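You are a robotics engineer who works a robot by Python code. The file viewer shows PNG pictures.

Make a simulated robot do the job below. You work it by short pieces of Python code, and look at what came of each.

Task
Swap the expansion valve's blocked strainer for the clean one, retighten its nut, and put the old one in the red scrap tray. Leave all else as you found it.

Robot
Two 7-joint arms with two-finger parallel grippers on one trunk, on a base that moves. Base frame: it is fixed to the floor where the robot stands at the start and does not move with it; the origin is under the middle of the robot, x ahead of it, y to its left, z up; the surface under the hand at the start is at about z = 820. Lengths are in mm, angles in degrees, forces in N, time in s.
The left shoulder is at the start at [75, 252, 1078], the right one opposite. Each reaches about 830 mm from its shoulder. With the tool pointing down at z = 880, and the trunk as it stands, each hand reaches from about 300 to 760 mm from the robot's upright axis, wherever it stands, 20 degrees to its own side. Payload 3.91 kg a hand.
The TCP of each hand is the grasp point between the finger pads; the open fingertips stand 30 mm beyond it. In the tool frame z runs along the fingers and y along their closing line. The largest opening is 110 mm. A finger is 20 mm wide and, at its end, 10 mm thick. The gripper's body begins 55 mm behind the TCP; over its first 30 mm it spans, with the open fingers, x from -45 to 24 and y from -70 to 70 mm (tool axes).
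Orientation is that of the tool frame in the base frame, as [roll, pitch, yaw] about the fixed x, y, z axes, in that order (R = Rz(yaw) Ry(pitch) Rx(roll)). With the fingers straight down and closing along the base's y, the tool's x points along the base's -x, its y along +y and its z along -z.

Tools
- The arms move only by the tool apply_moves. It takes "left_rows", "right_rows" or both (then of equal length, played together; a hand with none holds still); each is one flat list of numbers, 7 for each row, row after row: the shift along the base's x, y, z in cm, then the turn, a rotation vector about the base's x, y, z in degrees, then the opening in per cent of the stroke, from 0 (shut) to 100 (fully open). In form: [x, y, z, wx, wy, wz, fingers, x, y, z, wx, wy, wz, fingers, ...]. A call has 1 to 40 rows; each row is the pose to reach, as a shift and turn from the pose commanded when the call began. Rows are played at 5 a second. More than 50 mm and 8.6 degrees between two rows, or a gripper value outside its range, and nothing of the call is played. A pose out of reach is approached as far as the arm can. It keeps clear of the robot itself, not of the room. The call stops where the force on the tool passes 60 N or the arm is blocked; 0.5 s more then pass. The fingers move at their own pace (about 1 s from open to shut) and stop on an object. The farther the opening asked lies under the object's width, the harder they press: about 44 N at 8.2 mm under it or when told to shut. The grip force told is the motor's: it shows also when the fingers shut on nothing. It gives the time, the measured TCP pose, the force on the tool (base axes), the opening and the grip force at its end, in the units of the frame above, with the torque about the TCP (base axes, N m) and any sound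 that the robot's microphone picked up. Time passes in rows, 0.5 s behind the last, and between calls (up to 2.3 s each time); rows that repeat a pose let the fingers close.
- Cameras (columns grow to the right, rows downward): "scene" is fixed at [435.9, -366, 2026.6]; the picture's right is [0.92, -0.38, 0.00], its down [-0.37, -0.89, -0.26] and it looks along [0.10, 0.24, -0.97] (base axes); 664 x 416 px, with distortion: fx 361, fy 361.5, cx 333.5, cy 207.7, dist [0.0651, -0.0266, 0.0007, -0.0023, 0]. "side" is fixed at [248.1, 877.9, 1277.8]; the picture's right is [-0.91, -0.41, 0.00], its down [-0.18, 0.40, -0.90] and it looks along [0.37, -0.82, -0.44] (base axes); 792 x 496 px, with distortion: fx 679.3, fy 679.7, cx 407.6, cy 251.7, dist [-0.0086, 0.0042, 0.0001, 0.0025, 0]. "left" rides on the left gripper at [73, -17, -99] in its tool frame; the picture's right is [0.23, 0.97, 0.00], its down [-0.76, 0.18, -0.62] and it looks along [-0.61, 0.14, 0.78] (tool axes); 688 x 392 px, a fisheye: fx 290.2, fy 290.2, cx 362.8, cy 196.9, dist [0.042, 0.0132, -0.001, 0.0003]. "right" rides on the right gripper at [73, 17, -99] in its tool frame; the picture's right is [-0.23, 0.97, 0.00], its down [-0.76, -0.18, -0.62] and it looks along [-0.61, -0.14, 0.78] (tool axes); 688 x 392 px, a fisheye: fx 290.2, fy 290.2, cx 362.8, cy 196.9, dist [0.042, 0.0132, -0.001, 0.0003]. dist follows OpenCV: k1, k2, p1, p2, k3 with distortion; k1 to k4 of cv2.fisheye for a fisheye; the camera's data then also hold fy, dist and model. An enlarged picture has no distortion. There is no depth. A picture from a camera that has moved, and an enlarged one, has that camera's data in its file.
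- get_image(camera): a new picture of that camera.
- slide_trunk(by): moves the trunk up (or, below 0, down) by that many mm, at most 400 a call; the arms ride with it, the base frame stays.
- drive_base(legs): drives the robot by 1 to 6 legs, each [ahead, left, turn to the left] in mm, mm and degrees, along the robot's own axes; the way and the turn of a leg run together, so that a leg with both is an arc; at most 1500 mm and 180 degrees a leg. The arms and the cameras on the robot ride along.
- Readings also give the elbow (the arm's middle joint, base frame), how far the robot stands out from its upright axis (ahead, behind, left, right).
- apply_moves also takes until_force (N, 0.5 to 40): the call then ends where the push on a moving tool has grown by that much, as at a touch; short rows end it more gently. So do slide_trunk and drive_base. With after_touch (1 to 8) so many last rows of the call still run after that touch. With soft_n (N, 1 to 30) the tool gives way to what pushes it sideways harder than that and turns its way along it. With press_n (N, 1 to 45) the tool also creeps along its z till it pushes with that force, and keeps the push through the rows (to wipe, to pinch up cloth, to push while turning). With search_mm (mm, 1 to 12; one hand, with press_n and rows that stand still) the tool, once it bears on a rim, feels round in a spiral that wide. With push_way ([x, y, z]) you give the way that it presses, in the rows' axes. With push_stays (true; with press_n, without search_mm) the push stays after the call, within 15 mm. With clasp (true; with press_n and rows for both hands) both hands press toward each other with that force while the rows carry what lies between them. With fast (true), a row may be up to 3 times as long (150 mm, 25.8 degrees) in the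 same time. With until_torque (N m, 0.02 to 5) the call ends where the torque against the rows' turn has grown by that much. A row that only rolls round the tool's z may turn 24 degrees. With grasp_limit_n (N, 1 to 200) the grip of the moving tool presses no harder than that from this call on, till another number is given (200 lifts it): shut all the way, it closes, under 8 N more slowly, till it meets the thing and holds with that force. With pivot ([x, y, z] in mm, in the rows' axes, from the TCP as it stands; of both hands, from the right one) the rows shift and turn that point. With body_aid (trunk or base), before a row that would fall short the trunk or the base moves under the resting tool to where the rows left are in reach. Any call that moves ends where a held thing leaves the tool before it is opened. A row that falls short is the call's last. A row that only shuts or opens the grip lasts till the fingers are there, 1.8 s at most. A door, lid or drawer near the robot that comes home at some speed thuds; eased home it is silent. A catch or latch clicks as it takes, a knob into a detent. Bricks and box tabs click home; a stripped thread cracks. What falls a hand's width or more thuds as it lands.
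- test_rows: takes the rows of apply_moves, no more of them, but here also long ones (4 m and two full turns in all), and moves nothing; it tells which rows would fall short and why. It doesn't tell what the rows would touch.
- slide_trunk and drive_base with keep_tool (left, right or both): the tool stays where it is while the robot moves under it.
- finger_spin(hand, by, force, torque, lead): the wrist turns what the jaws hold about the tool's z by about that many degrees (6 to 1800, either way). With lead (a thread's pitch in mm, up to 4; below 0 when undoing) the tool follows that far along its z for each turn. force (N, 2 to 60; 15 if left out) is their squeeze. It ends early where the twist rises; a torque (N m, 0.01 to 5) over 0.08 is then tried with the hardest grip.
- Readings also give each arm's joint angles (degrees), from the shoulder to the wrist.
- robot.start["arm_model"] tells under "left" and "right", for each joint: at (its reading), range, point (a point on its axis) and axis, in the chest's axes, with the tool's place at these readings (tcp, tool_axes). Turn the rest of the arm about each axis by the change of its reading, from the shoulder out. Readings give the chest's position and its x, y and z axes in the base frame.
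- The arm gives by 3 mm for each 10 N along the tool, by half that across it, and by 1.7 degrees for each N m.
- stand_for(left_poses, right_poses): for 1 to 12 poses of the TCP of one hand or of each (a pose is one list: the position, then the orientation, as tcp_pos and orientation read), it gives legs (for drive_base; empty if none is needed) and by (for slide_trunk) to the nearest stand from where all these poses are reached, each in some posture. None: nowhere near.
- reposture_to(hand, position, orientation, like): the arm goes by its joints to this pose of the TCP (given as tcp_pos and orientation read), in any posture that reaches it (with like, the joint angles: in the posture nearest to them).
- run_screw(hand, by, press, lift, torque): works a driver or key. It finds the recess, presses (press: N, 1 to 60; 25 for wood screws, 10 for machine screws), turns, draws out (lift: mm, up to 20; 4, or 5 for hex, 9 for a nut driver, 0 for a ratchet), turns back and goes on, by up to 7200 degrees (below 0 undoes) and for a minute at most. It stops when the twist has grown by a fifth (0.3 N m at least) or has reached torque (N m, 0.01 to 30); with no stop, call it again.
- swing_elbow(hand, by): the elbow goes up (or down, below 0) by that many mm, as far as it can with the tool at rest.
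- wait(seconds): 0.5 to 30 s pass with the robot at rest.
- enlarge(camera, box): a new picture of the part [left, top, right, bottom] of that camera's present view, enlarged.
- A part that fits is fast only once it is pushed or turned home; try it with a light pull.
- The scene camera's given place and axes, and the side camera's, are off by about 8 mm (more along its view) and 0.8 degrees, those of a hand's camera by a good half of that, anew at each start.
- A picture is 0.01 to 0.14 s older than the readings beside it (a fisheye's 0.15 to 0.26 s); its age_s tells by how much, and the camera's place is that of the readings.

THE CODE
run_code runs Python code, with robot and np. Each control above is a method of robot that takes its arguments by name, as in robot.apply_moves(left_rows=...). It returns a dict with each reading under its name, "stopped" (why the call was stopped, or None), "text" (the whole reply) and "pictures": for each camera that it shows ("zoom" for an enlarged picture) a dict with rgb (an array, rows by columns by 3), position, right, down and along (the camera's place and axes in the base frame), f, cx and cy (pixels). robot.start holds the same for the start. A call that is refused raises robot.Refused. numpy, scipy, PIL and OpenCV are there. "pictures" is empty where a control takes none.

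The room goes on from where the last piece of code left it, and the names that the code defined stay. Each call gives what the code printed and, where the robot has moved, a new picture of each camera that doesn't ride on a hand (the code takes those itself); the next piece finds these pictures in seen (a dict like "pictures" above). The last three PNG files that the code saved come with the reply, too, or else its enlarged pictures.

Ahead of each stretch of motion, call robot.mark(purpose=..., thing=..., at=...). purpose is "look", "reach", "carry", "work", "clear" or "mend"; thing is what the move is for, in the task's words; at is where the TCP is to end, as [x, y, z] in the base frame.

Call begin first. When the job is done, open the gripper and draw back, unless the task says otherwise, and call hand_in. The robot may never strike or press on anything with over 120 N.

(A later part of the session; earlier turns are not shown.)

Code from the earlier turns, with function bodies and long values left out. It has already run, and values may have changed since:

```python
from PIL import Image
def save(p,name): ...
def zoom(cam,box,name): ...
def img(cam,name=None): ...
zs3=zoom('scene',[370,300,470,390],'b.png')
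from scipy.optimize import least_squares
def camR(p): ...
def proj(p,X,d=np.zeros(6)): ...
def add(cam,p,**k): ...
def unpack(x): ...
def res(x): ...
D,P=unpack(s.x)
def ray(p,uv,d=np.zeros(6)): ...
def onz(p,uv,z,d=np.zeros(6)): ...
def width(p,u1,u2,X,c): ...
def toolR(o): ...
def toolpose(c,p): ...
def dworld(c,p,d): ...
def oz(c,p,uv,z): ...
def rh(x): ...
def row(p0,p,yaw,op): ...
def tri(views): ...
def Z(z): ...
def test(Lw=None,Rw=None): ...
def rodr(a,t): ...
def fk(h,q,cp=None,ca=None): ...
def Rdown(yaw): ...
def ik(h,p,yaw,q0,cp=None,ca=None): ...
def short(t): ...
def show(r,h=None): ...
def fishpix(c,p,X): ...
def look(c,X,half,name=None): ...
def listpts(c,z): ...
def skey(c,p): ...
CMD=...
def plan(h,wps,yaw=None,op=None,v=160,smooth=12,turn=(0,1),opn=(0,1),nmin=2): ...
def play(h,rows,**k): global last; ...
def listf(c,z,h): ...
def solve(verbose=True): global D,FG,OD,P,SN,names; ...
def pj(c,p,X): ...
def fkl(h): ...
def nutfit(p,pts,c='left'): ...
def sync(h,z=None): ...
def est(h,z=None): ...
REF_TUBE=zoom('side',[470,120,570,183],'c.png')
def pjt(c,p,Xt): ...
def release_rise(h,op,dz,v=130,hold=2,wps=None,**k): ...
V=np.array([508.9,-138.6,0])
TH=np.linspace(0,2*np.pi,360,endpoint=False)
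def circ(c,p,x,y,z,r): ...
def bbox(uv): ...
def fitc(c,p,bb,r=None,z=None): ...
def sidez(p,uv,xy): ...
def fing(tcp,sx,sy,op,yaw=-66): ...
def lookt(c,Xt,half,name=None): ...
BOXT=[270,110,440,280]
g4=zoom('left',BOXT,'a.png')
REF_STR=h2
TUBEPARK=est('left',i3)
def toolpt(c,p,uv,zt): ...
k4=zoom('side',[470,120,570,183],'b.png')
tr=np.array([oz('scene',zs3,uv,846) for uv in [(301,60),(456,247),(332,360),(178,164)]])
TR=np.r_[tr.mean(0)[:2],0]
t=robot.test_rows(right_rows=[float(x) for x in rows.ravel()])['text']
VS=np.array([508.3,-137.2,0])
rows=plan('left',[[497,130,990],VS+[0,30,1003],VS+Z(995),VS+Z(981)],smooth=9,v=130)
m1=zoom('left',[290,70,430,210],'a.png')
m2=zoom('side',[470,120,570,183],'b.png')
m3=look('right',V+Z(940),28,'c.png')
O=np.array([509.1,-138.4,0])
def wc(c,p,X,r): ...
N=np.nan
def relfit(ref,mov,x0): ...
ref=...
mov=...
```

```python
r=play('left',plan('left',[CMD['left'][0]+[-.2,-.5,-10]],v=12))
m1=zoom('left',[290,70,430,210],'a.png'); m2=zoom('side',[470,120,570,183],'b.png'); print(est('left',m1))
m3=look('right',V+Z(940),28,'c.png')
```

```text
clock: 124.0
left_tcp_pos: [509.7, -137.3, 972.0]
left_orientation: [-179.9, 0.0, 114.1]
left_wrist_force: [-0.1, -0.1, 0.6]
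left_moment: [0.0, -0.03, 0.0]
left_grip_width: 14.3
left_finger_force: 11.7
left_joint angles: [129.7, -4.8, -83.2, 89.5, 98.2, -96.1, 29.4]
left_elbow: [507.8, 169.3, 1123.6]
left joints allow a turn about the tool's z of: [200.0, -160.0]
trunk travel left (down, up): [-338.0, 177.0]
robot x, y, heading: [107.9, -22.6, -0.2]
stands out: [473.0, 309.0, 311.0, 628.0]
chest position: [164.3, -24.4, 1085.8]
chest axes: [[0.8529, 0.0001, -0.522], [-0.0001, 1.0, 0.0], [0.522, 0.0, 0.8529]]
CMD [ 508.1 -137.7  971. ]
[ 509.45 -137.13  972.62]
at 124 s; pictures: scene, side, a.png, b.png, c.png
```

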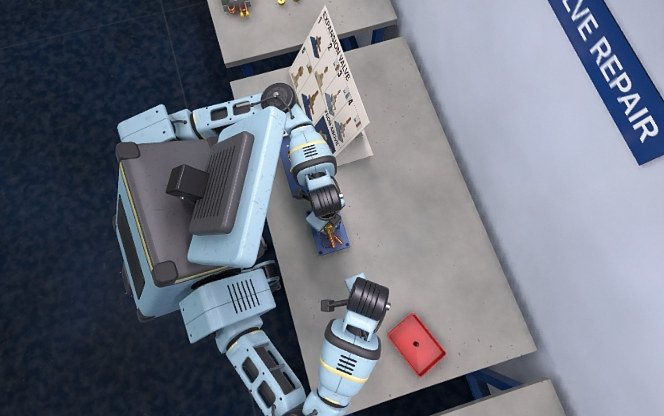

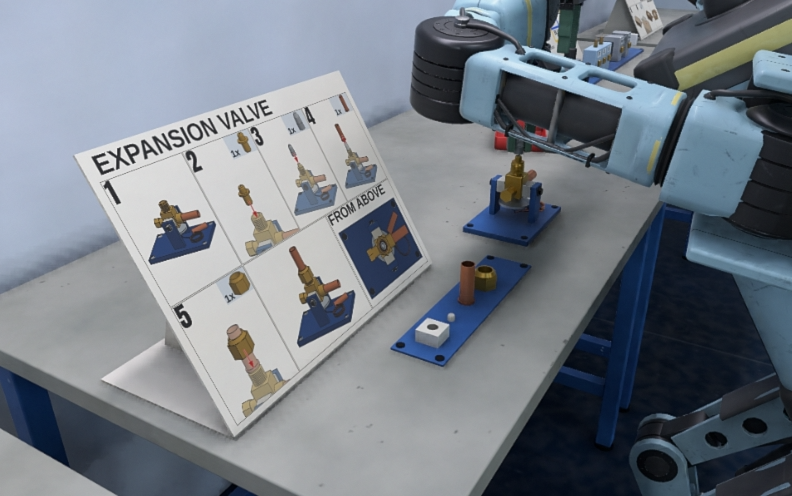

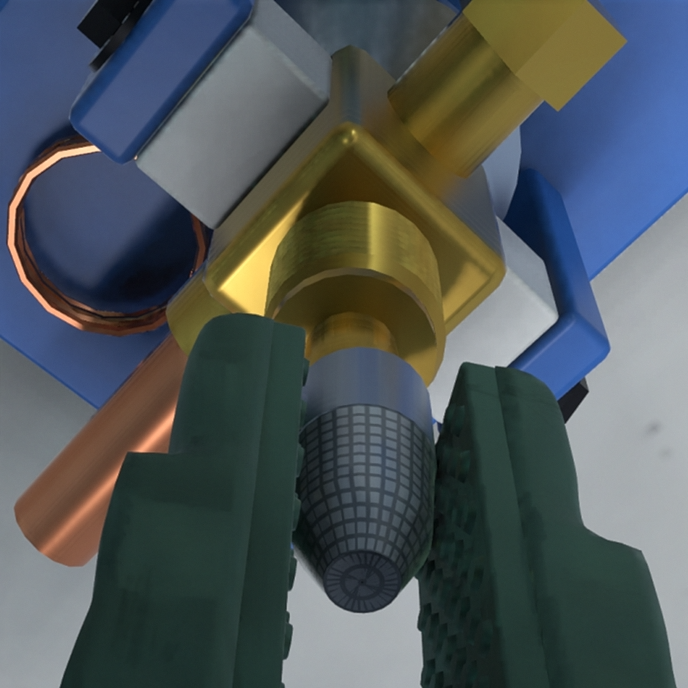

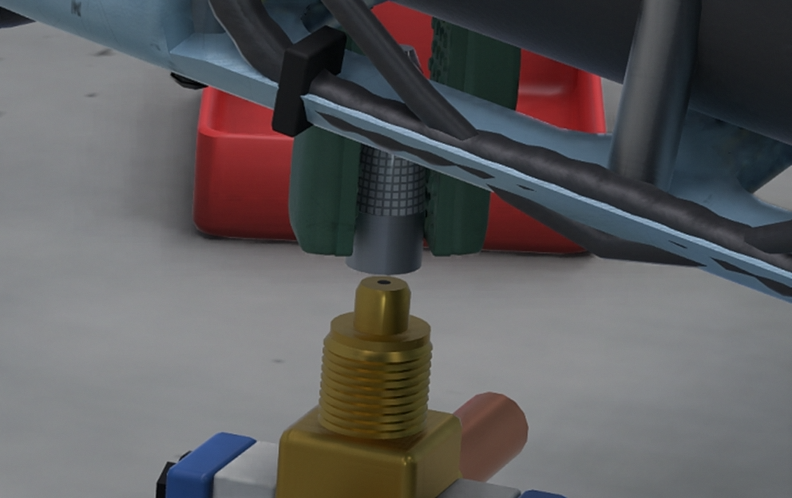

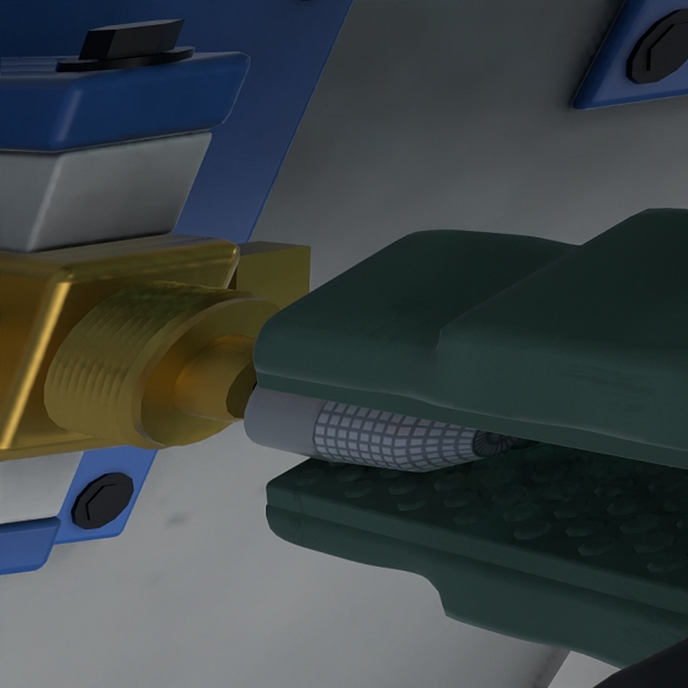

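```python
ref=[('side',m2,933.8,0,(384,N,282,N)),('side',m2,924.4,10,(331,431,N,N)),('left',m1,924.4,10.1,(N,444,275,N)),('left',m1,924.4,5.3,(N,N,312,N)),('right',m3,933.8,0,(263,N,384,N))]
mov=[('side',m2,0,7.5,(345.5,423,N,275)),('left',m1,0,7.5,(N,432,347,N)),('left',m1,30.8,0,(362,N,581,N)),('right',m3,0,7.5,(244,N,N,N)),('right',m3,30.8,0,(494,N,441,N))]
o1=relfit(ref,mov,O+Z(940))
if np.hypot(*o1[:2])<1.3:
    c=-o1[:2]*0.7
    rows=[[c[0]/10*min(1,(i+1)/2),c[1]/10*min(1,(i+1)/2),-z/10,0,0,0,0] for i,z in enumerate(np.arange(1.5,19.6,1.5))]
    r=play('left',rows,until_force=4)
    m4=zoom('left',[290,70,430,210],'a.png'); m5=zoom('side',[470,120,570,183],'b.png'); print(est('left',m4))
    m6=look('right',V+Z(940),28,'c.png')
```

```text
off [  0.62   0.87 938.75] pix ['left', 'right', 'side'] [ 2.38 10.   -3.86 14.19  2.11  2.61] res [ 1.2  1.9  1.1  0.7 -2.6 -2.7  0.7  2.5  6.1 -0.3 -2.6 -1.9  1.1  1.9  1.5  0.1 -5.1  2.6 -6.1]
clock: 126.6
left_tcp_pos: [508.5, -138.1, 958.9]
left_orientation: [180.0, 0.1, 114.1]
left_wrist_force: [0.4, 0.6, 1.0]
left_moment: [-0.01, -0.04, -0.05]
left_grip_width: 14.3
left_finger_force: 12.0
left_joint angles: [129.3, -4.7, -85.0, 90.1, 97.8, -94.3, 29.7]
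left_elbow: [509.6, 170.3, 1125.8]
left joints allow a turn about the tool's z of: [200.0, -150.0]
trunk travel left (down, up): [-338.0, 176.0]
robot x, y, heading: [107.9, -22.6, -0.2]
stands out: [473.0, 309.0, 311.0, 628.0]
chest position: [164.3, -24.4, 1085.6]
chest axes: [[0.8528, 0.0, -0.5222], [-0.0001, 1.0, 0.0], [0.5222, 0.0001, 0.8528]]
stopped in row 11 (left hand): the force on the tool changed by as much as was asked; the commanded pose now lies on the row's line, as far along as the tool got
CMD [ 508.5 -138.1  958.9]
[ 508.4  -137.94  959.32]
at 127 s; pictures: scene, side, a.png, b.png, c.png
```

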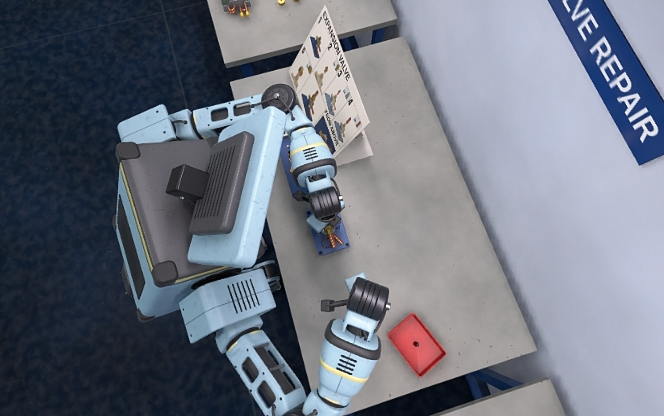

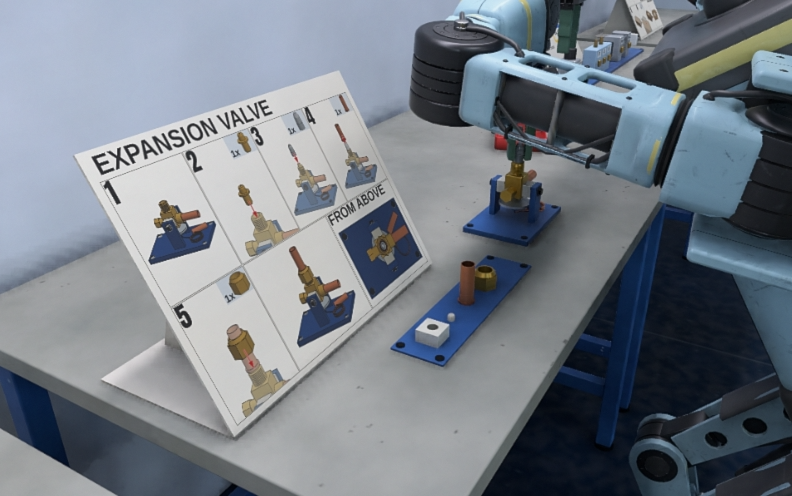

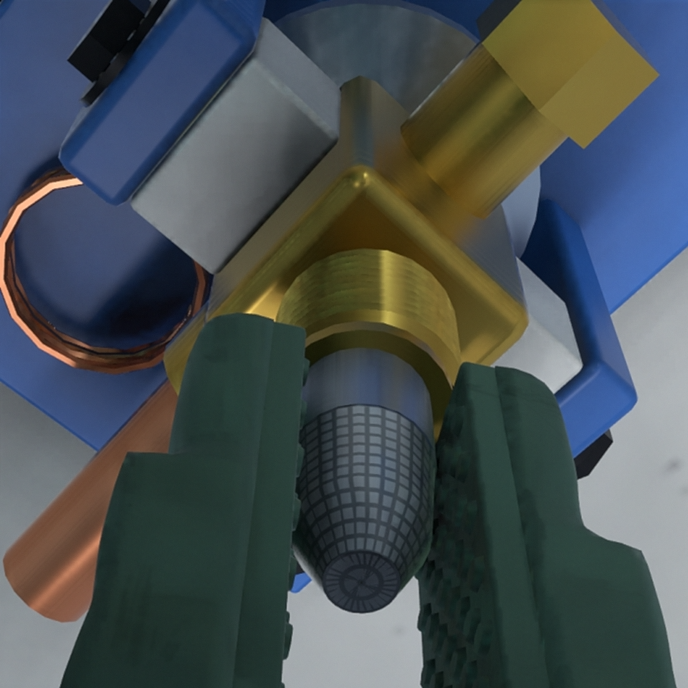

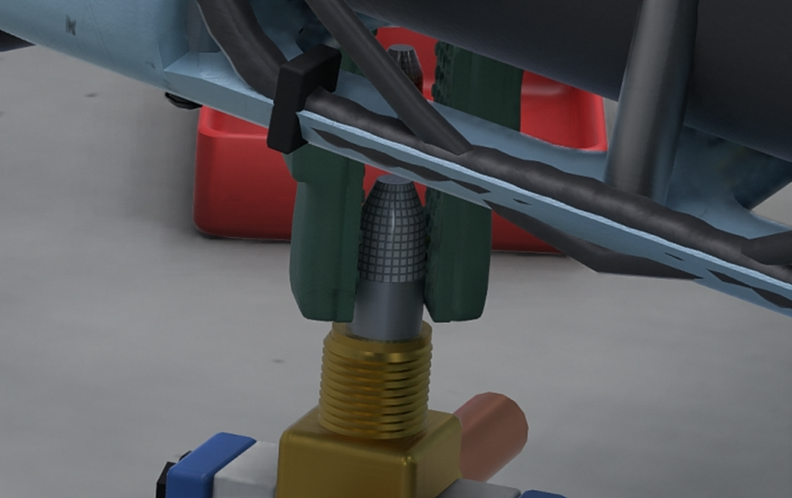

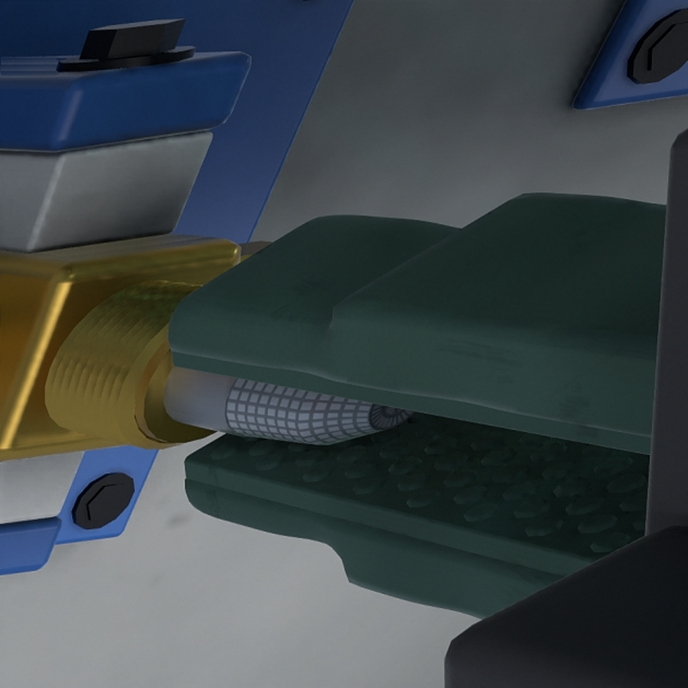

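```python
robot.mark(purpose='work',thing="the clean strainer",at=[509,-137.9,958])
r=play('left',[[.03,0,-.06,0,0,0,0],[.06,0,-.14,0,0,0,0],[.06,0,-.22,0,0,0,0],[.06,0,-.22,0,0,0,0]])
m4=zoom('left',[290,70,430,210],'a.png'); m5=zoom('side',[470,120,570,183],'b.png'); print(est('left',m4))
```

```text
clock: 127.5
left_tcp_pos: [508.4, -138.1, 958.9]
left_orientation: [180.0, 0.1, 114.1]
left_wrist_force: [1.4, 0.5, 4.4]
left_moment: [0.04, -0.01, 0.0]
left_grip_width: 14.3
left_finger_force: 12.1
left_joint angles: [129.2, -4.7, -84.9, 90.1, 97.7, -94.2, 29.7]
left_elbow: [509.6, 170.3, 1125.8]
left joints allow a turn about the tool's z of: [200.0, -150.0]
trunk travel left (down, up): [-338.0, 176.0]
robot x, y, heading: [107.9, -22.6, -0.2]
stands out: [473.0, 309.0, 311.0, 628.0]
chest position: [164.1, -24.3, 1085.7]
chest axes: [[0.853, 0.0, -0.522], [-0.0001, 1.0, -0.0001], [0.522, 0.0001, 0.853]]
CMD [ 509.1 -138.1  956.7]
[ 508.29 -138.11  959.39]
at 128 s; pictures: scene, side, a.png, b.png
```

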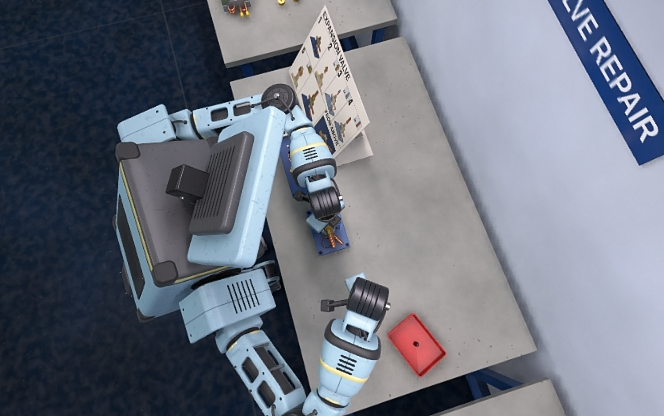

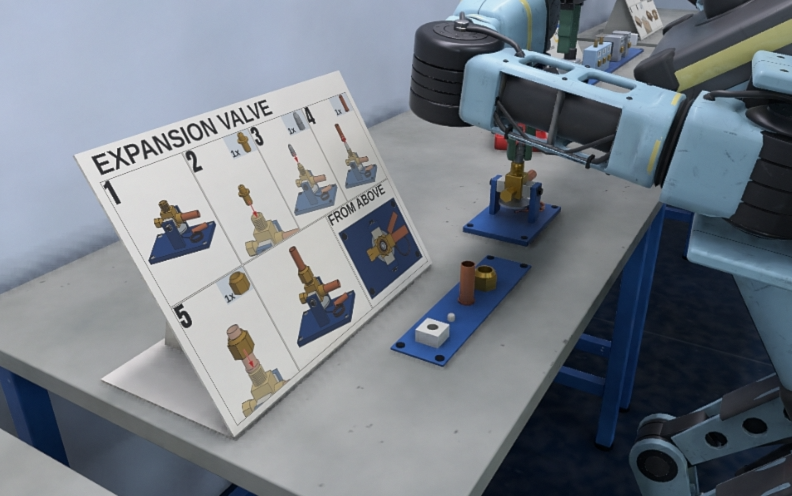

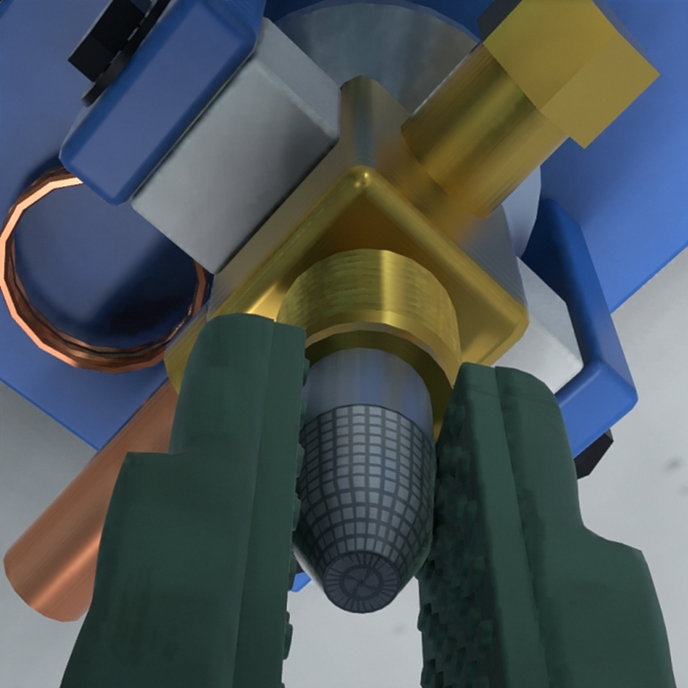

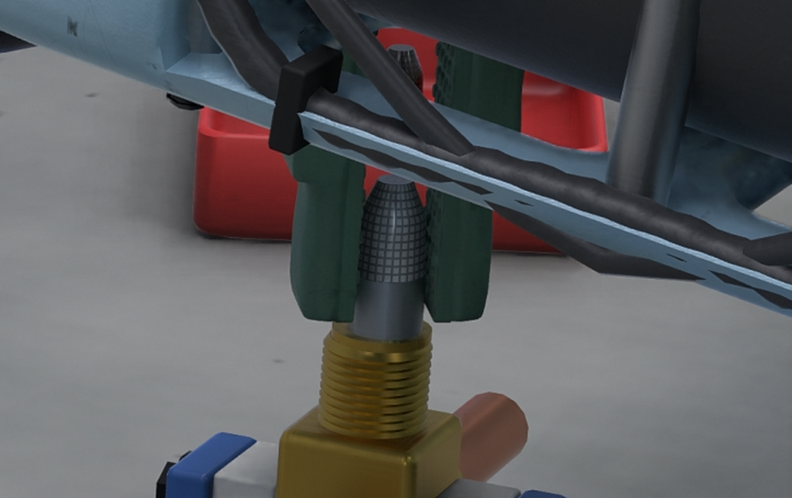

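```python
robot.mark(purpose='clear',thing="the clean strainer",at=[509,-138,1005])
CMD['left'][2]=32
rows=plan('left',[CMD['left'][0]+Z(46)],v=90); rows[:,2]+=.2
r=play('left',np.r_[[[0,0,.15,0,0,0,32],[0,0,.2,0,0,0,32],[0,0,.2,0,0,0,32]],rows])
n0=zoom('side',[470,120,570,183],'b.png'); n00=zoom('left',[290,70,430,210],'c.png'); n0e=est('left',n00)
robot.mark(purpose='reach',thing="the copper tube over the strainer",at=[float(x) for x in TUBEPARK])
TP2=np.r_[TUBEPARK[:2]+[0,-.6],0]
r=play('left',plan('left',[[503,-40,1000],TP2+Z(945),TP2+Z(879)],smooth=15,v=140))
n1=zoom('left',BOXT,'a.png'); print(est('left',n1))
```

```text
clock: 129.1
left_tcp_pos: [508.4, -137.5, 1005.2]
left_orientation: [180.0, 0.1, 114.1]
left_wrist_force: [-0.3, -0.2, 0.0]
left_moment: [-0.03, -0.02, 0.01]
left_grip_width: 35.1
left_finger_force: 0.0
left_joint angles: [132.9, -5.2, -80.6, 87.6, 101.1, -98.5, 28.8]
left_elbow: [504.8, 165.7, 1144.1]
left joints allow a turn about the tool's z of: [200.0, -150.0]
trunk travel left (down, up): [-338.0, 176.0]
robot x, y, heading: [107.9, -22.7, -0.2]
stands out: [472.0, 309.0, 312.0, 628.0]
chest position: [164.3, -24.5, 1085.6]
chest axes: [[0.8529, 0.0001, -0.5221], [-0.0001, 1.0, 0.0], [0.5221, 0.0, 0.8529]]
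CMD [ 509.1 -138.1 1004.7]
clock: 132.1
left_tcp_pos: [490.5, 144.3, 878.5]
left_orientation: [-179.9, 0.1, 114.1]
left_wrist_force: [-0.6, 0.3, 0.1]
left_moment: [0.03, 0.0, 0.02]
left_grip_width: 35.1
left_finger_force: 0.1
left_joint angles: [116.3, 46.4, -85.4, 131.4, 87.8, -92.9, 19.0]
left_elbow: [435.0, 449.0, 1053.8]
left joints allow a turn about the tool's z of: [190.0, -150.0]
trunk travel left (down, up): [-338.0, 176.0]
robot x, y, heading: [107.9, -22.6, -0.2]
stands out: [446.0, 309.0, 538.0, 628.0]
chest position: [164.5, -24.4, 1085.0]
chest axes: [[0.8524, 0.0001, -0.5229], [-0.0001, 1.0, 0.0], [0.5229, 0.0, 0.8524]]
CMD [490.98 144.99 879.  ]
[490.06 144.73 878.84]
at 132 s; pictures: scene, side, b.png, c.png, a.png
```

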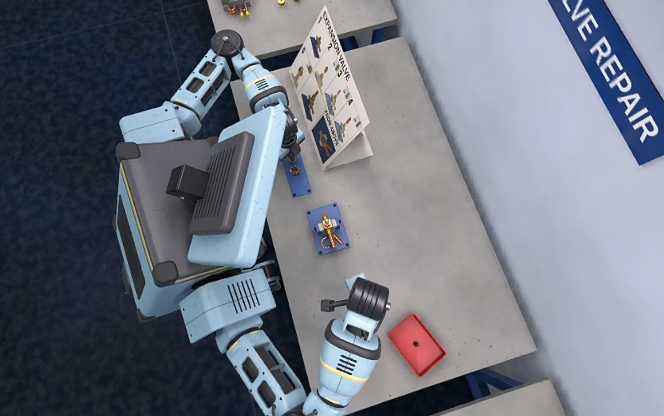

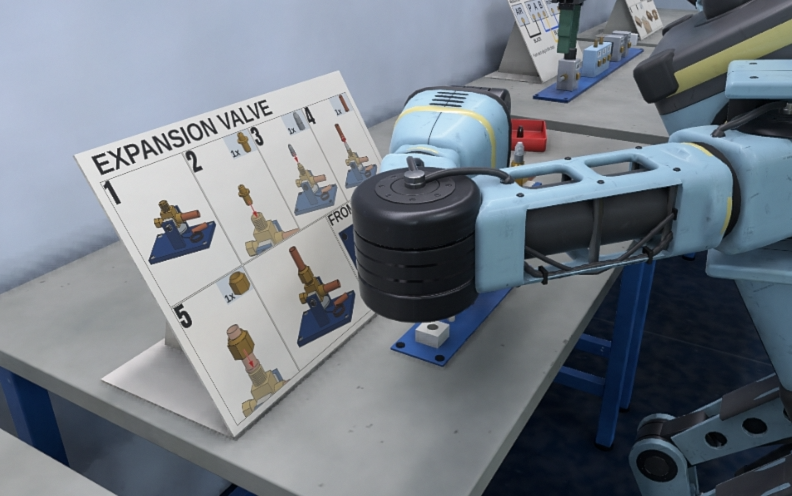

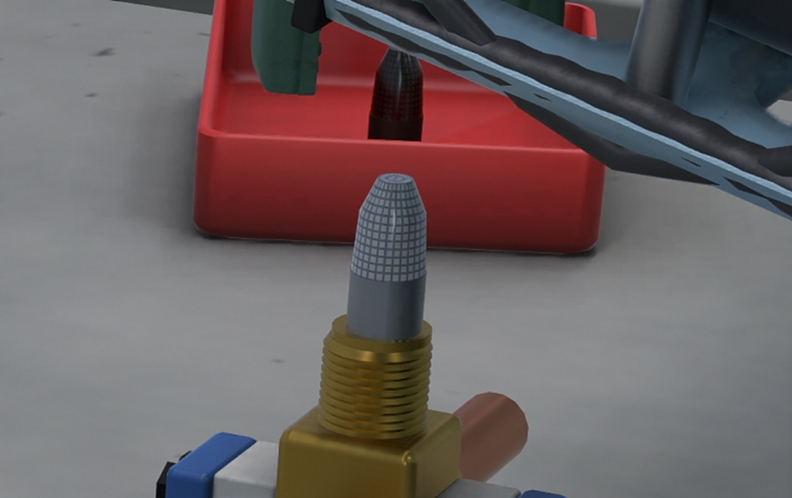

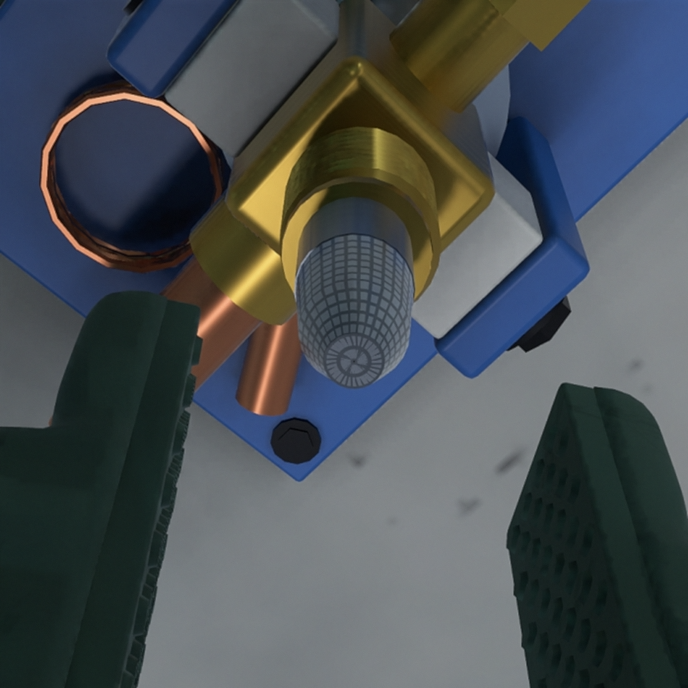

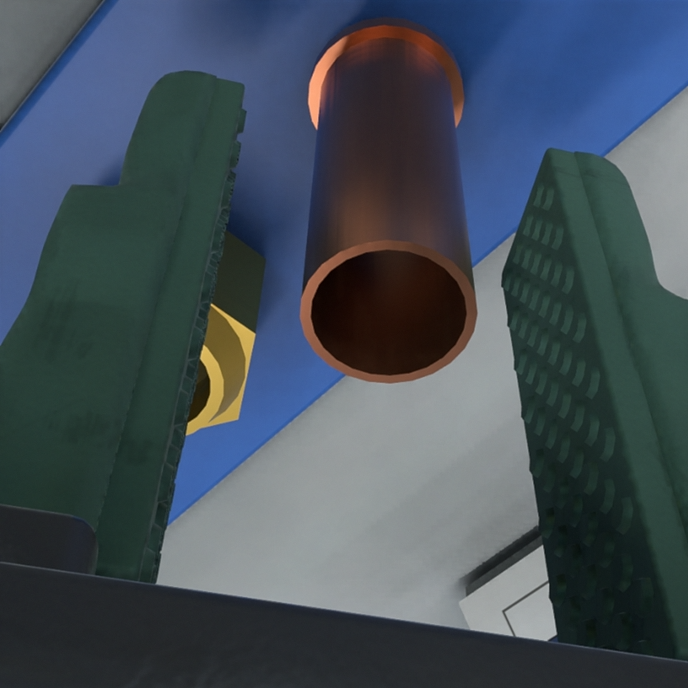

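```python
ft=fitc('left',n1,(301,477.5,240,383),z=-0.3); print(ft)
d=CMD['left'][1]@np.array([ft[0][0]*.7,ft[0][1]*.3,0.3]); print(d)
r=play('left',[list(d/20)+[0,0,0,27],list(d/10)+[0,0,0,24],list(d/10)+[0,0,0,0],list(d/10)+[0,0,0,0]],grasp_limit_n=20)
n2=zoom('left',BOXT,'c.png'); print(est('left',n2))
if 17<r['left_grip_width']<20:
    robot.mark(purpose='carry',thing="the copper tube over the strainer",at=[509,-138.3,979])
    VT=np.array([508.2,-138.6,0])
    r=play('left',plan('left',[CMD['left'][0]+Z(22)],v=40))
    rows=plan('left',[CMD['left'][0]+Z(50),VT+[-3,70,1035],VT+Z(1033),VT+Z(1016)],smooth=9,v=125)
    print(np.round(rows[-7:,:3]*10+CMD['left'][0]))
    r=play('left',rows)
    m1=zoom('left',[290,70,430,210],'a.png'); m2=zoom('side',[470,120,570,183],'b.png'); print(est('left',m1))
    m3=look('right',V+Z(960),28,'c.png'); n3=zoom('left',BOXT,'d.png')
    save(m1,'a.png');save(m2,'b.png');save(m3,'c.png')
```

```text
(array([2.12, 0.13, 8.98]), array([-0.08,  0.08,  0.1 , -0.11]))
[-0.57  1.37 -0.3 ]
clock: 133.7
left_tcp_pos: [490.0, 146.3, 879.0]
left_orientation: [180.0, 0.1, 114.1]
left_wrist_force: [-0.4, 0.2, 0.1]
left_mean force: [-0.1, -0.33, 0.01]
left_moment: [0.02, -0.01, 0.05]
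left_grip_width: 18.3
left_finger_force: 16.5
left_joint angles: [116.3, 46.7, -85.3, 131.6, 87.9, -92.9, 18.9]
left_elbow: [434.6, 449.1, 1055.2]
left joints allow a turn about the tool's z of: [190.0, -150.0]
trunk travel left (down, up): [-338.0, 176.0]
robot x, y, heading: [107.9, -22.6, -0.2]
stands out: [446.0, 309.0, 539.0, 628.0]
chest position: [164.4, -24.4, 1085.0]
chest axes: [[0.8525, 0.0001, -0.5228], [-0.0001, 1.0, 0.0], [0.5228, 0.0, 0.8525]]
CMD [490.41 146.36 878.7 ]
[489.64 145.83 878.84]
clock: 134.7
left_tcp_pos: [490.2, 146.3, 900.0]
left_orientation: [180.0, 0.1, 114.2]
left_wrist_force: [0.0, 0.4, 0.5]
left_moment: [-0.02, -0.03, 0.0]
left_grip_width: 18.3
left_finger_force: 16.7
left_joint angles: [119.6, 46.8, -84.5, 131.5, 91.6, -93.8, 18.9]
left_elbow: [430.7, 449.3, 1067.1]
left joints allow a turn about the tool's z of: [190.0, -150.0]
trunk travel left (down, up): [-338.0, 176.0]
robot x, y, heading: [107.9, -22.6, -0.2]
stands out: [446.0, 309.0, 541.0, 628.0]
chest position: [164.5, -24.4, 1084.9]
chest axes: [[0.8524, 0.0, -0.5229], [-0.0001, 1.0, 0.0], [0.5229, 0.0001, 0.8524]]
CMD [490.41 146.36 900.7 ]
[[ 502.  -25. 1018.]
 [ 504.  -54. 1029.]
 [ 506.  -82. 1035.]
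 [ 507. -107. 1034.]
 [ 508. -128. 1033.]
 [ 508. -137. 1026.]
 [ 508. -139. 1016.]]
clock: 138.1
left_tcp_pos: [507.2, -139.8, 1015.9]
left_orientation: [180.0, 0.1, 114.1]
left_wrist_force: [-0.1, -0.4, -0.8]
left_moment: [-0.01, -0.04, -0.02]
left_grip_width: 18.3
left_finger_force: 16.6
left_joint angles: [134.1, -5.6, -80.4, 86.9, 102.2, -98.7, 28.7]
left_elbow: [503.1, 164.4, 1152.2]
left joints allow a turn about the tool's z of: [200.0, -150.0]
trunk travel left (down, up): [-338.0, 176.0]
robot x, y, heading: [107.9, -22.6, -0.2]
stands out: [471.0, 309.0, 312.0, 628.0]
chest position: [164.4, -24.5, 1085.6]
chest axes: [[0.8528, 0.0001, -0.5222], [-0.0001, 1.0, 0.0], [0.5222, 0.0, 0.8528]]
CMD [ 508.2 -138.6 1016. ]
[ 507.03 -139.3  1015.4 ]
at 138 s; pictures: scene, side, a.png, b.png, c.png
```

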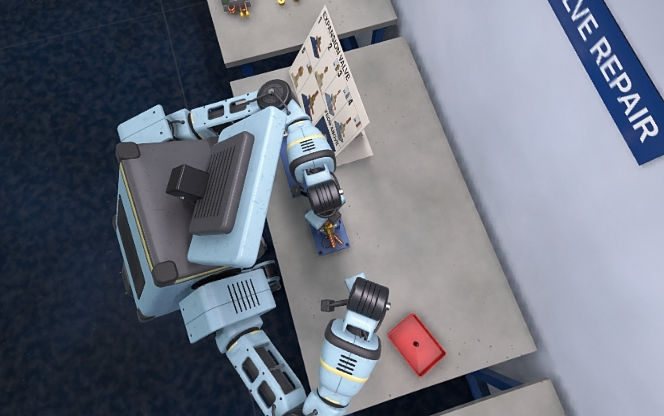

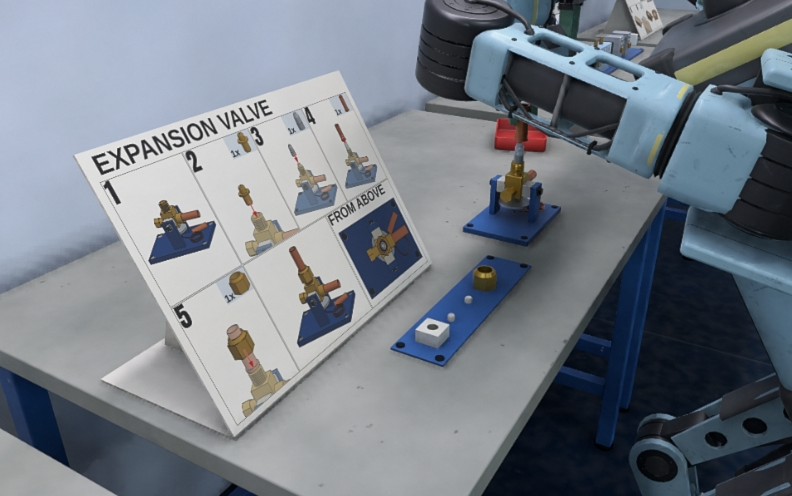

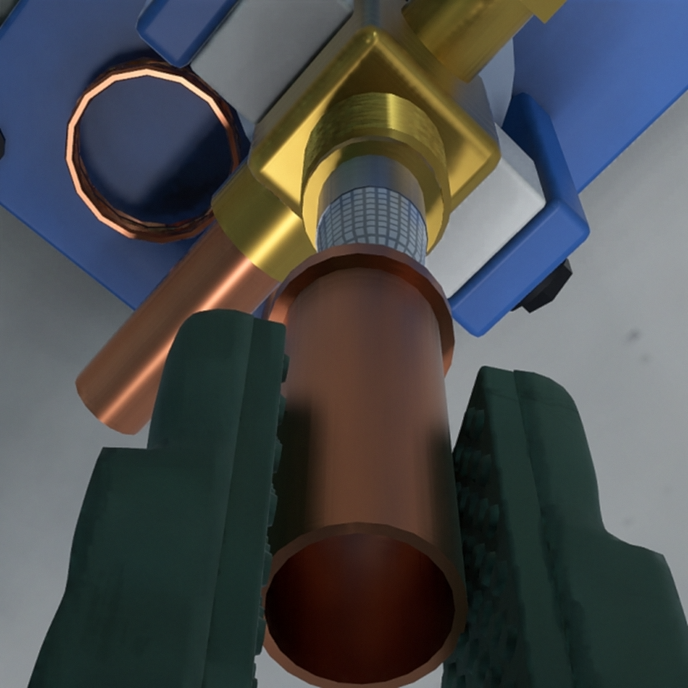

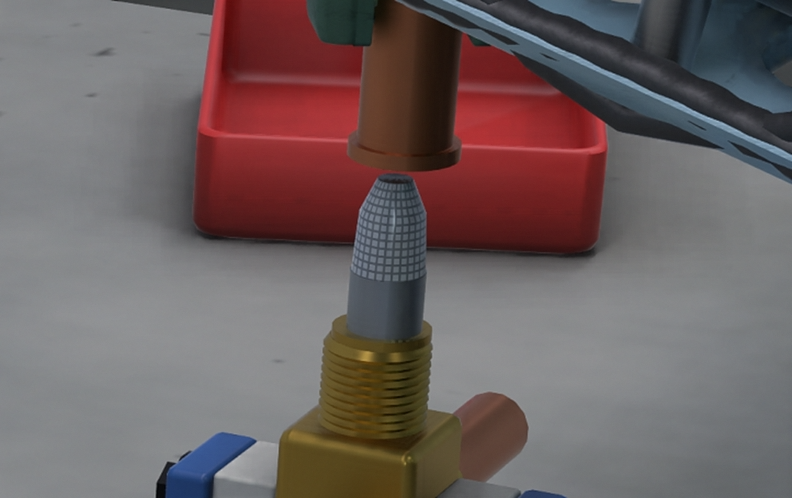

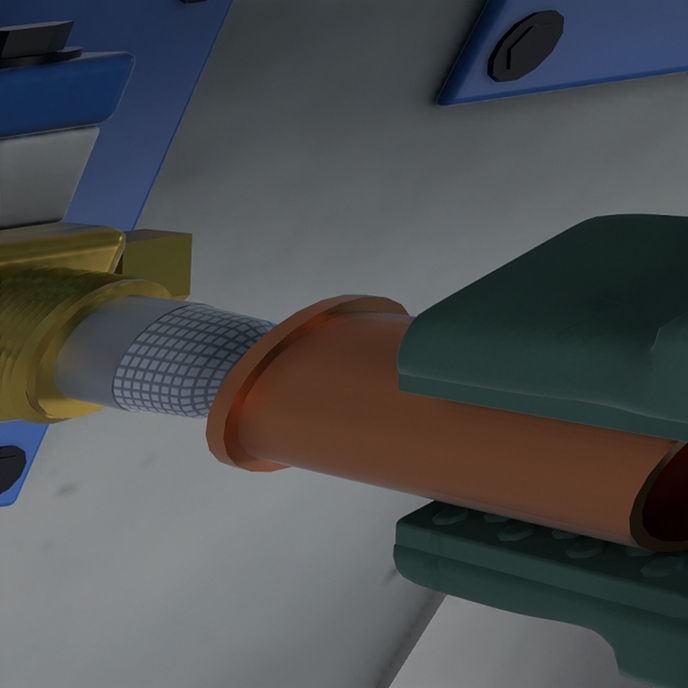

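```python
ref=[('side',m2,955.2,0,(394.5,N,179,N)),('side',m2,924.4,7.5,(347,423,N,340.5)),('left',m1,936.6,7.5,(317,427,186,N)),('left',m1,924.4,7.5,(N,N,155,N)),('right',m3,924.4,7.5,(55,N,N,N)),('right',m3,936.6,7.5,(112,N,304,411))]
mov=[('side',m2,0,11.1,(347.5,462,N,171.5)),('left',m1,0,11.1,(N,N,243,N)),('left',m1,2.7,11.1,(N,454,251,N)),('right',m3,0,11.1,(206,N,295,N)),('right',m3,2.7,11.1,(222,N,N,471))]
o1=relfit(ref,mov,O+Z(960))
print(fitc('left',m1,(N,468,523,688),z=-0.5),fitc('left',m1,(N,454,251,N),z=51.5))
```

```text
off [ -0.63  -1.86 960.81] pix ['left', 'right', 'side'] [-3.98 -2.47  0.87  1.23  5.33  2.54] res [ 1.6  2.6  0.7 -0.6 -0.1 -1.   0.9  1.  -0.1 -0.4  1.5  0.5  0.8  0.3 -2.1 -2.4 -1.2  0.2  0.2 -0.5 -0.7 -0.6 -0.6]
(array([-0.8 ,  0.07,  8.98]), array([-0.,  0.,  0.])) (array([-0.01,  0.42, 10.29]), array([0., 0.]))
at 138 s; pictures: none, as the robot has not moved
```

```python
r=play('left',[[0,.04,-.1,0,0,0,0],[0,.08,-.3,0,0,0,0],[0,.08,-.55,0,0,0,0],[0,.08,-.8,0,0,0,0],[0,.08,-1.0,0,0,0,0]])
m1=zoom('left',[290,70,430,210],'a.png'); m2=zoom('side',[470,120,570,183],'b.png'); print(est('left',m1))
m3=look('right',V+Z(960),28,'c.png')
```

```text
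clock: 139.5
left_tcp_pos: [507.1, -137.8, 1006.8]
left_orientation: [180.0, 0.2, 114.1]
left_wrist_force: [0.4, 0.7, -0.9]
left_moment: [-0.01, 0.01, 0.0]
left_grip_width: 18.3
left_finger_force: 16.8
left_joint angles: [133.2, -5.3, -81.0, 87.8, 101.4, -98.1, 29.0]
left_elbow: [501.7, 167.1, 1144.9]
left joints allow a turn about the tool's z of: [200.0, -150.0]
trunk travel left (down, up): [-338.0, 176.0]
robot x, y, heading: [107.9, -22.6, -0.2]
stands out: [471.0, 309.0, 312.0, 628.0]
chest position: [164.3, -24.5, 1085.6]
chest axes: [[0.8528, 0.0001, -0.5222], [-0.0001, 1.0, 0.0001], [0.5222, 0.0, 0.8528]]
CMD [ 508.2 -137.8 1006. ]
[ 506.63 -137.76 1005.77]
at 140 s; pictures: scene, side, a.png, b.png, c.png
```

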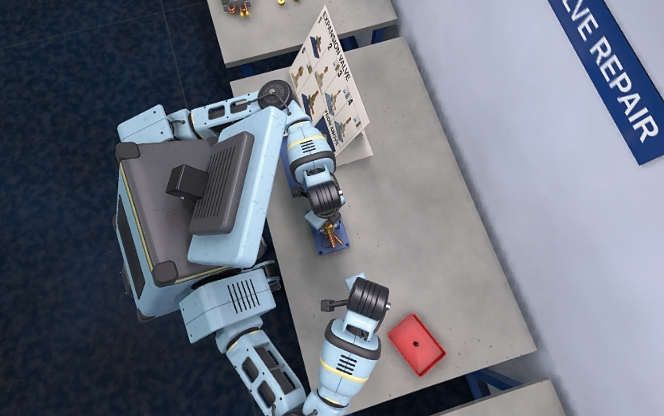

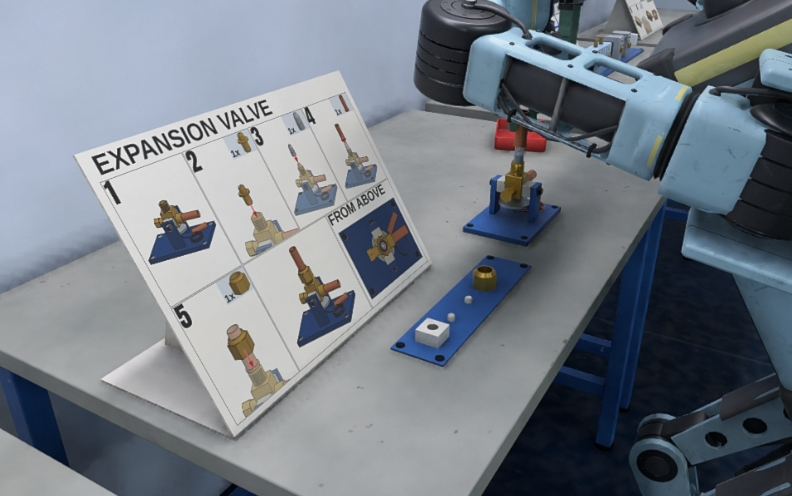

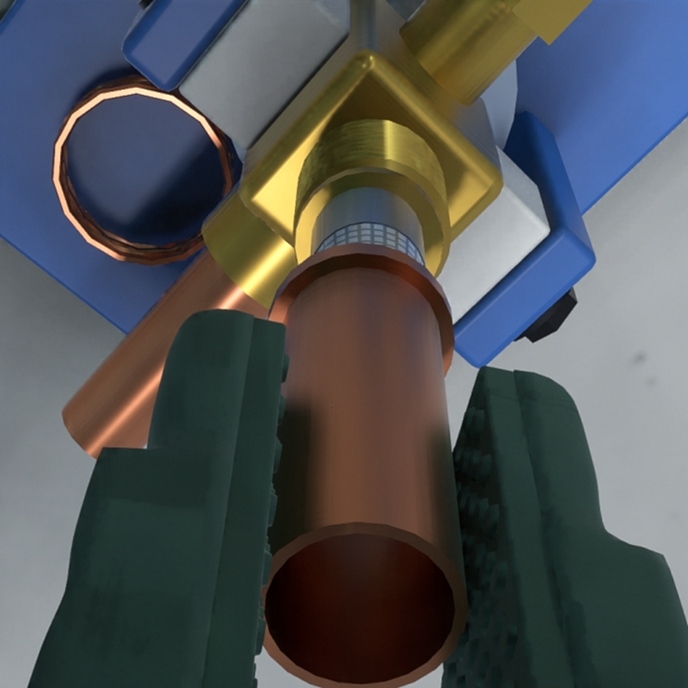

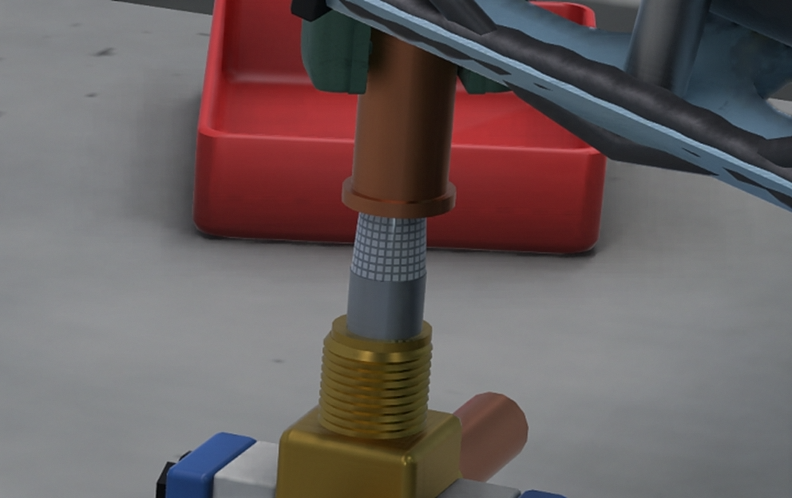

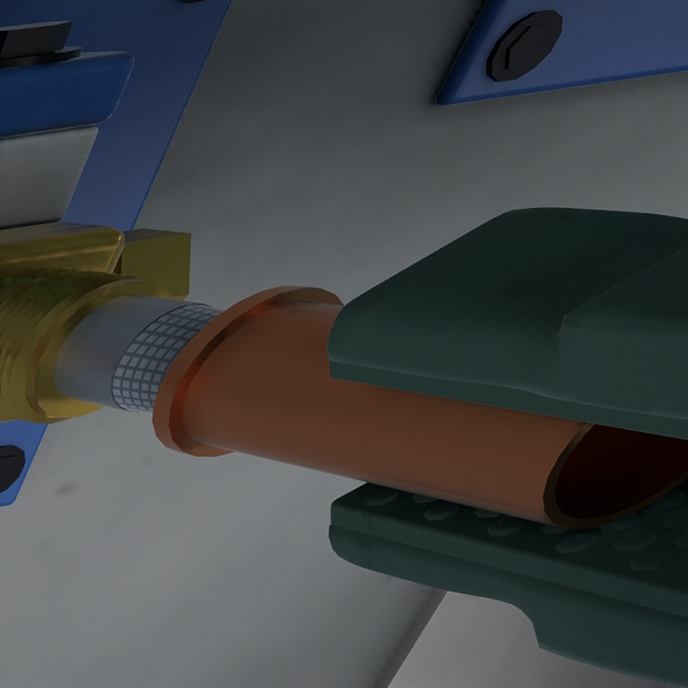

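```python
r=play('left',[[.11*min(1,(i+1)/2),.02*min(1,(i+1)/2),-z/10,0,0,0,0] for i,z in enumerate((1,2.5,4.5,7,10,13,16,19,21.5,23))],until_force=4)
m1=zoom('left',[290,70,430,210],'a.png'); m2=zoom('side',[470,120,570,183],'b.png'); print(est('left',m1))
m3=look('right',V+Z(940),28,'c.png')
```

```text
clock: 142.0
left_tcp_pos: [509.4, -137.3, 989.0]
left_orientation: [180.0, 0.1, 114.2]
left_wrist_force: [0.2, -0.5, -0.7]
left_moment: [0.01, 0.02, -0.02]
left_grip_width: 18.3
left_finger_force: 16.5
left_joint angles: [132.4, -4.8, -83.0, 88.6, 100.7, -96.1, 28.9]
left_elbow: [504.3, 171.2, 1138.8]
left joints allow a turn about the tool's z of: [200.0, -160.0]
trunk travel left (down, up): [-338.0, 177.0]
robot x, y, heading: [107.9, -22.6, -0.2]
stands out: [473.0, 309.0, 311.0, 628.0]
chest position: [164.4, -24.4, 1085.0]
chest axes: [[0.8525, 0.0, -0.5227], [-0.0001, 1.0, 0.0], [0.5227, 0.0001, 0.8525]]
stopped in row 10 (left hand): the force on the tool changed by as much as was asked; the commanded pose now lies on the row's line, as far along as the tool got
CMD [ 509.4 -137.3  989. ]
[ 509.3  -136.95  988.92]
at 142 s; pictures: scene, side, a.png, b.png, c.png
```

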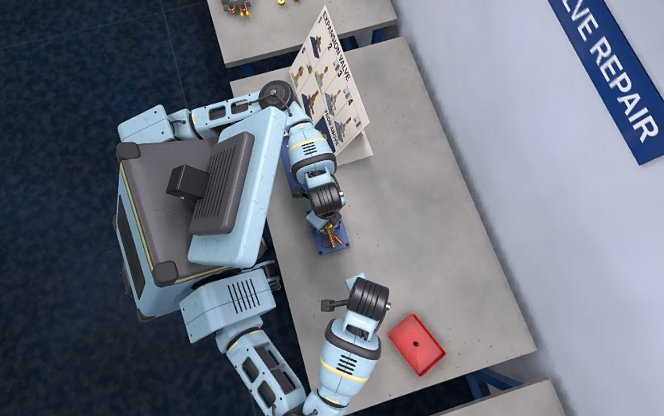

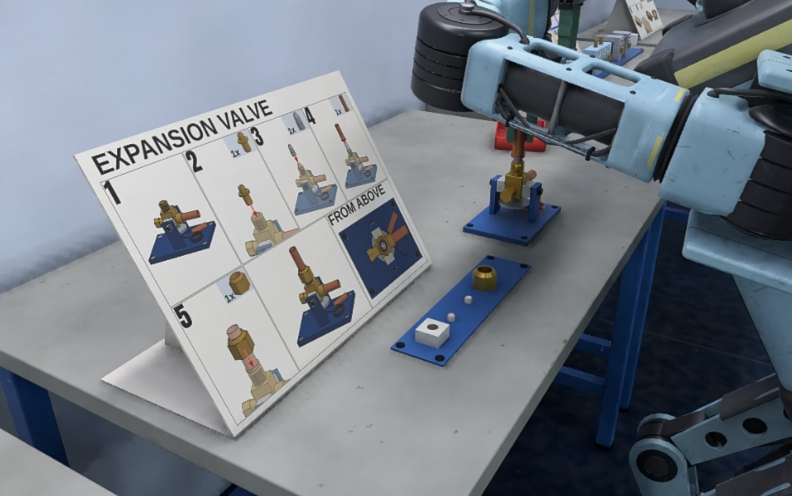

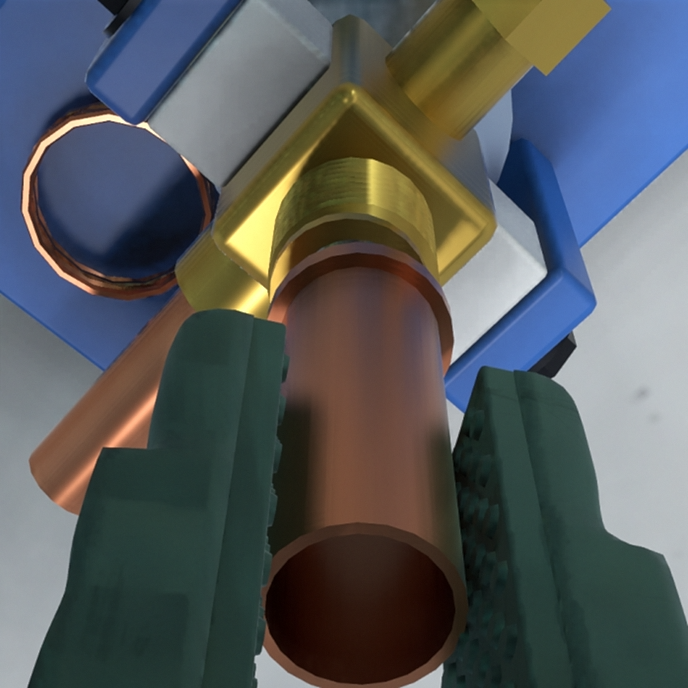

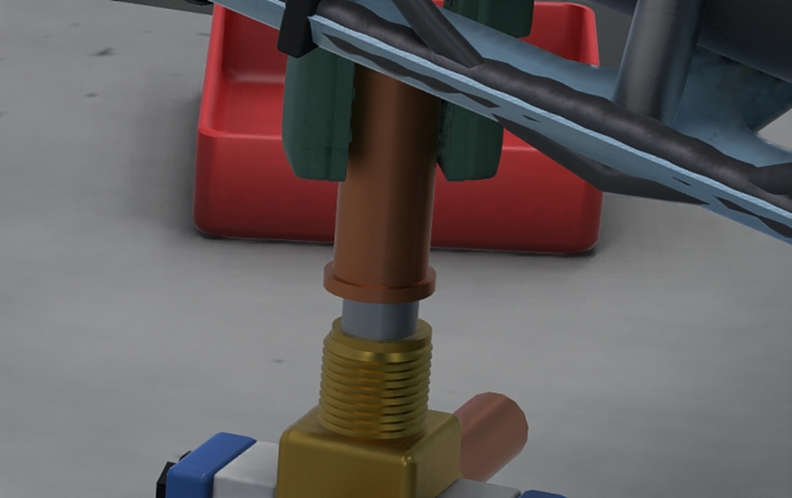

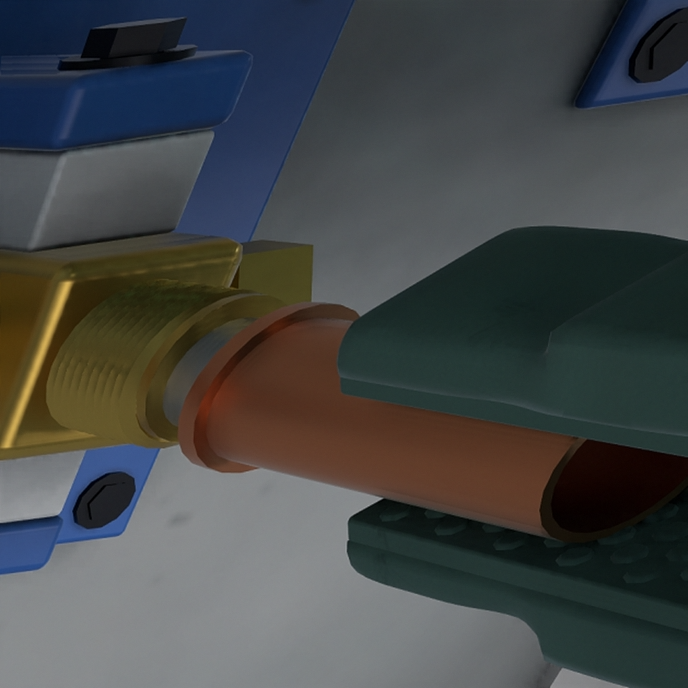

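```python
ref=[('side',m2,924.4,10,(331.5,432,N,N)),('side',m2,924.4,7.5,(342,417,N,340.5)),('left',m1,924.4,10.1,(269,438,219,N)),('right',m3,924.4,10.1,(144,N,N,N)),('right',m3,924.4,7.5,(164,N,N,N))]
mov=[('side',m2,0,11.1,(323,436,N,303)),('left',m1,0,11.1,(N,N,242,N)),('left',m1,2.7,11.1,(N,454,250,N)),('right',m3,0,11.1,(179,N,N,N))]
o1=relfit(ref,mov,O+Z(934))
print(sidez(REF_TUBE,(378,342),O[:2]+11.1*np.array([-.25,.97])),sidez(m2,(378,303),O[:2]+[0,1]+11.1*np.array([-.25,.97])))
q1=zoom('left',BOXT,'a.png')
def crop(p,b,k=3): return Image.fromarray(np.asarray(p['rgb']).astype(np.uint8)).crop(b).resize(((b[2]-b[0])*k,(b[3]-b[1])*k),Image.LANCZOS)
def side_by(ims,name):
    W=sum(i.width for i in ims); o=Image.new('RGB',(W,max(i.height for i in ims))); x=0
    for i in ims: o.paste(i,(x,0)); x+=i.width
    o.save(name)
side_by([crop(p,(310,240,450,400)) for p in (REF_TUBE,REF_STR,m2)],'b.png')
side_by([crop(p,(220,0,600,430),2) for p in (g4,q1)],'a.png')
```

```text
off [  0.9    0.21 933.1 ] pix ['left', 'right', 'side'] [    0.42     2.33    -0.52 -7508.92     0.98     1.76] res [-0.5 -1.4  1.4  1.1 -0.9  4.4 -3.9 -0.5  0.2 -0.8  0.8 -1.3  0.9 -0.4 -0.5  0.9  0.6]
[ 506.4  -127.61  924.73] [ 506.72 -126.53  933.23]
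at 142 s; pictures: b.png, a.png
```

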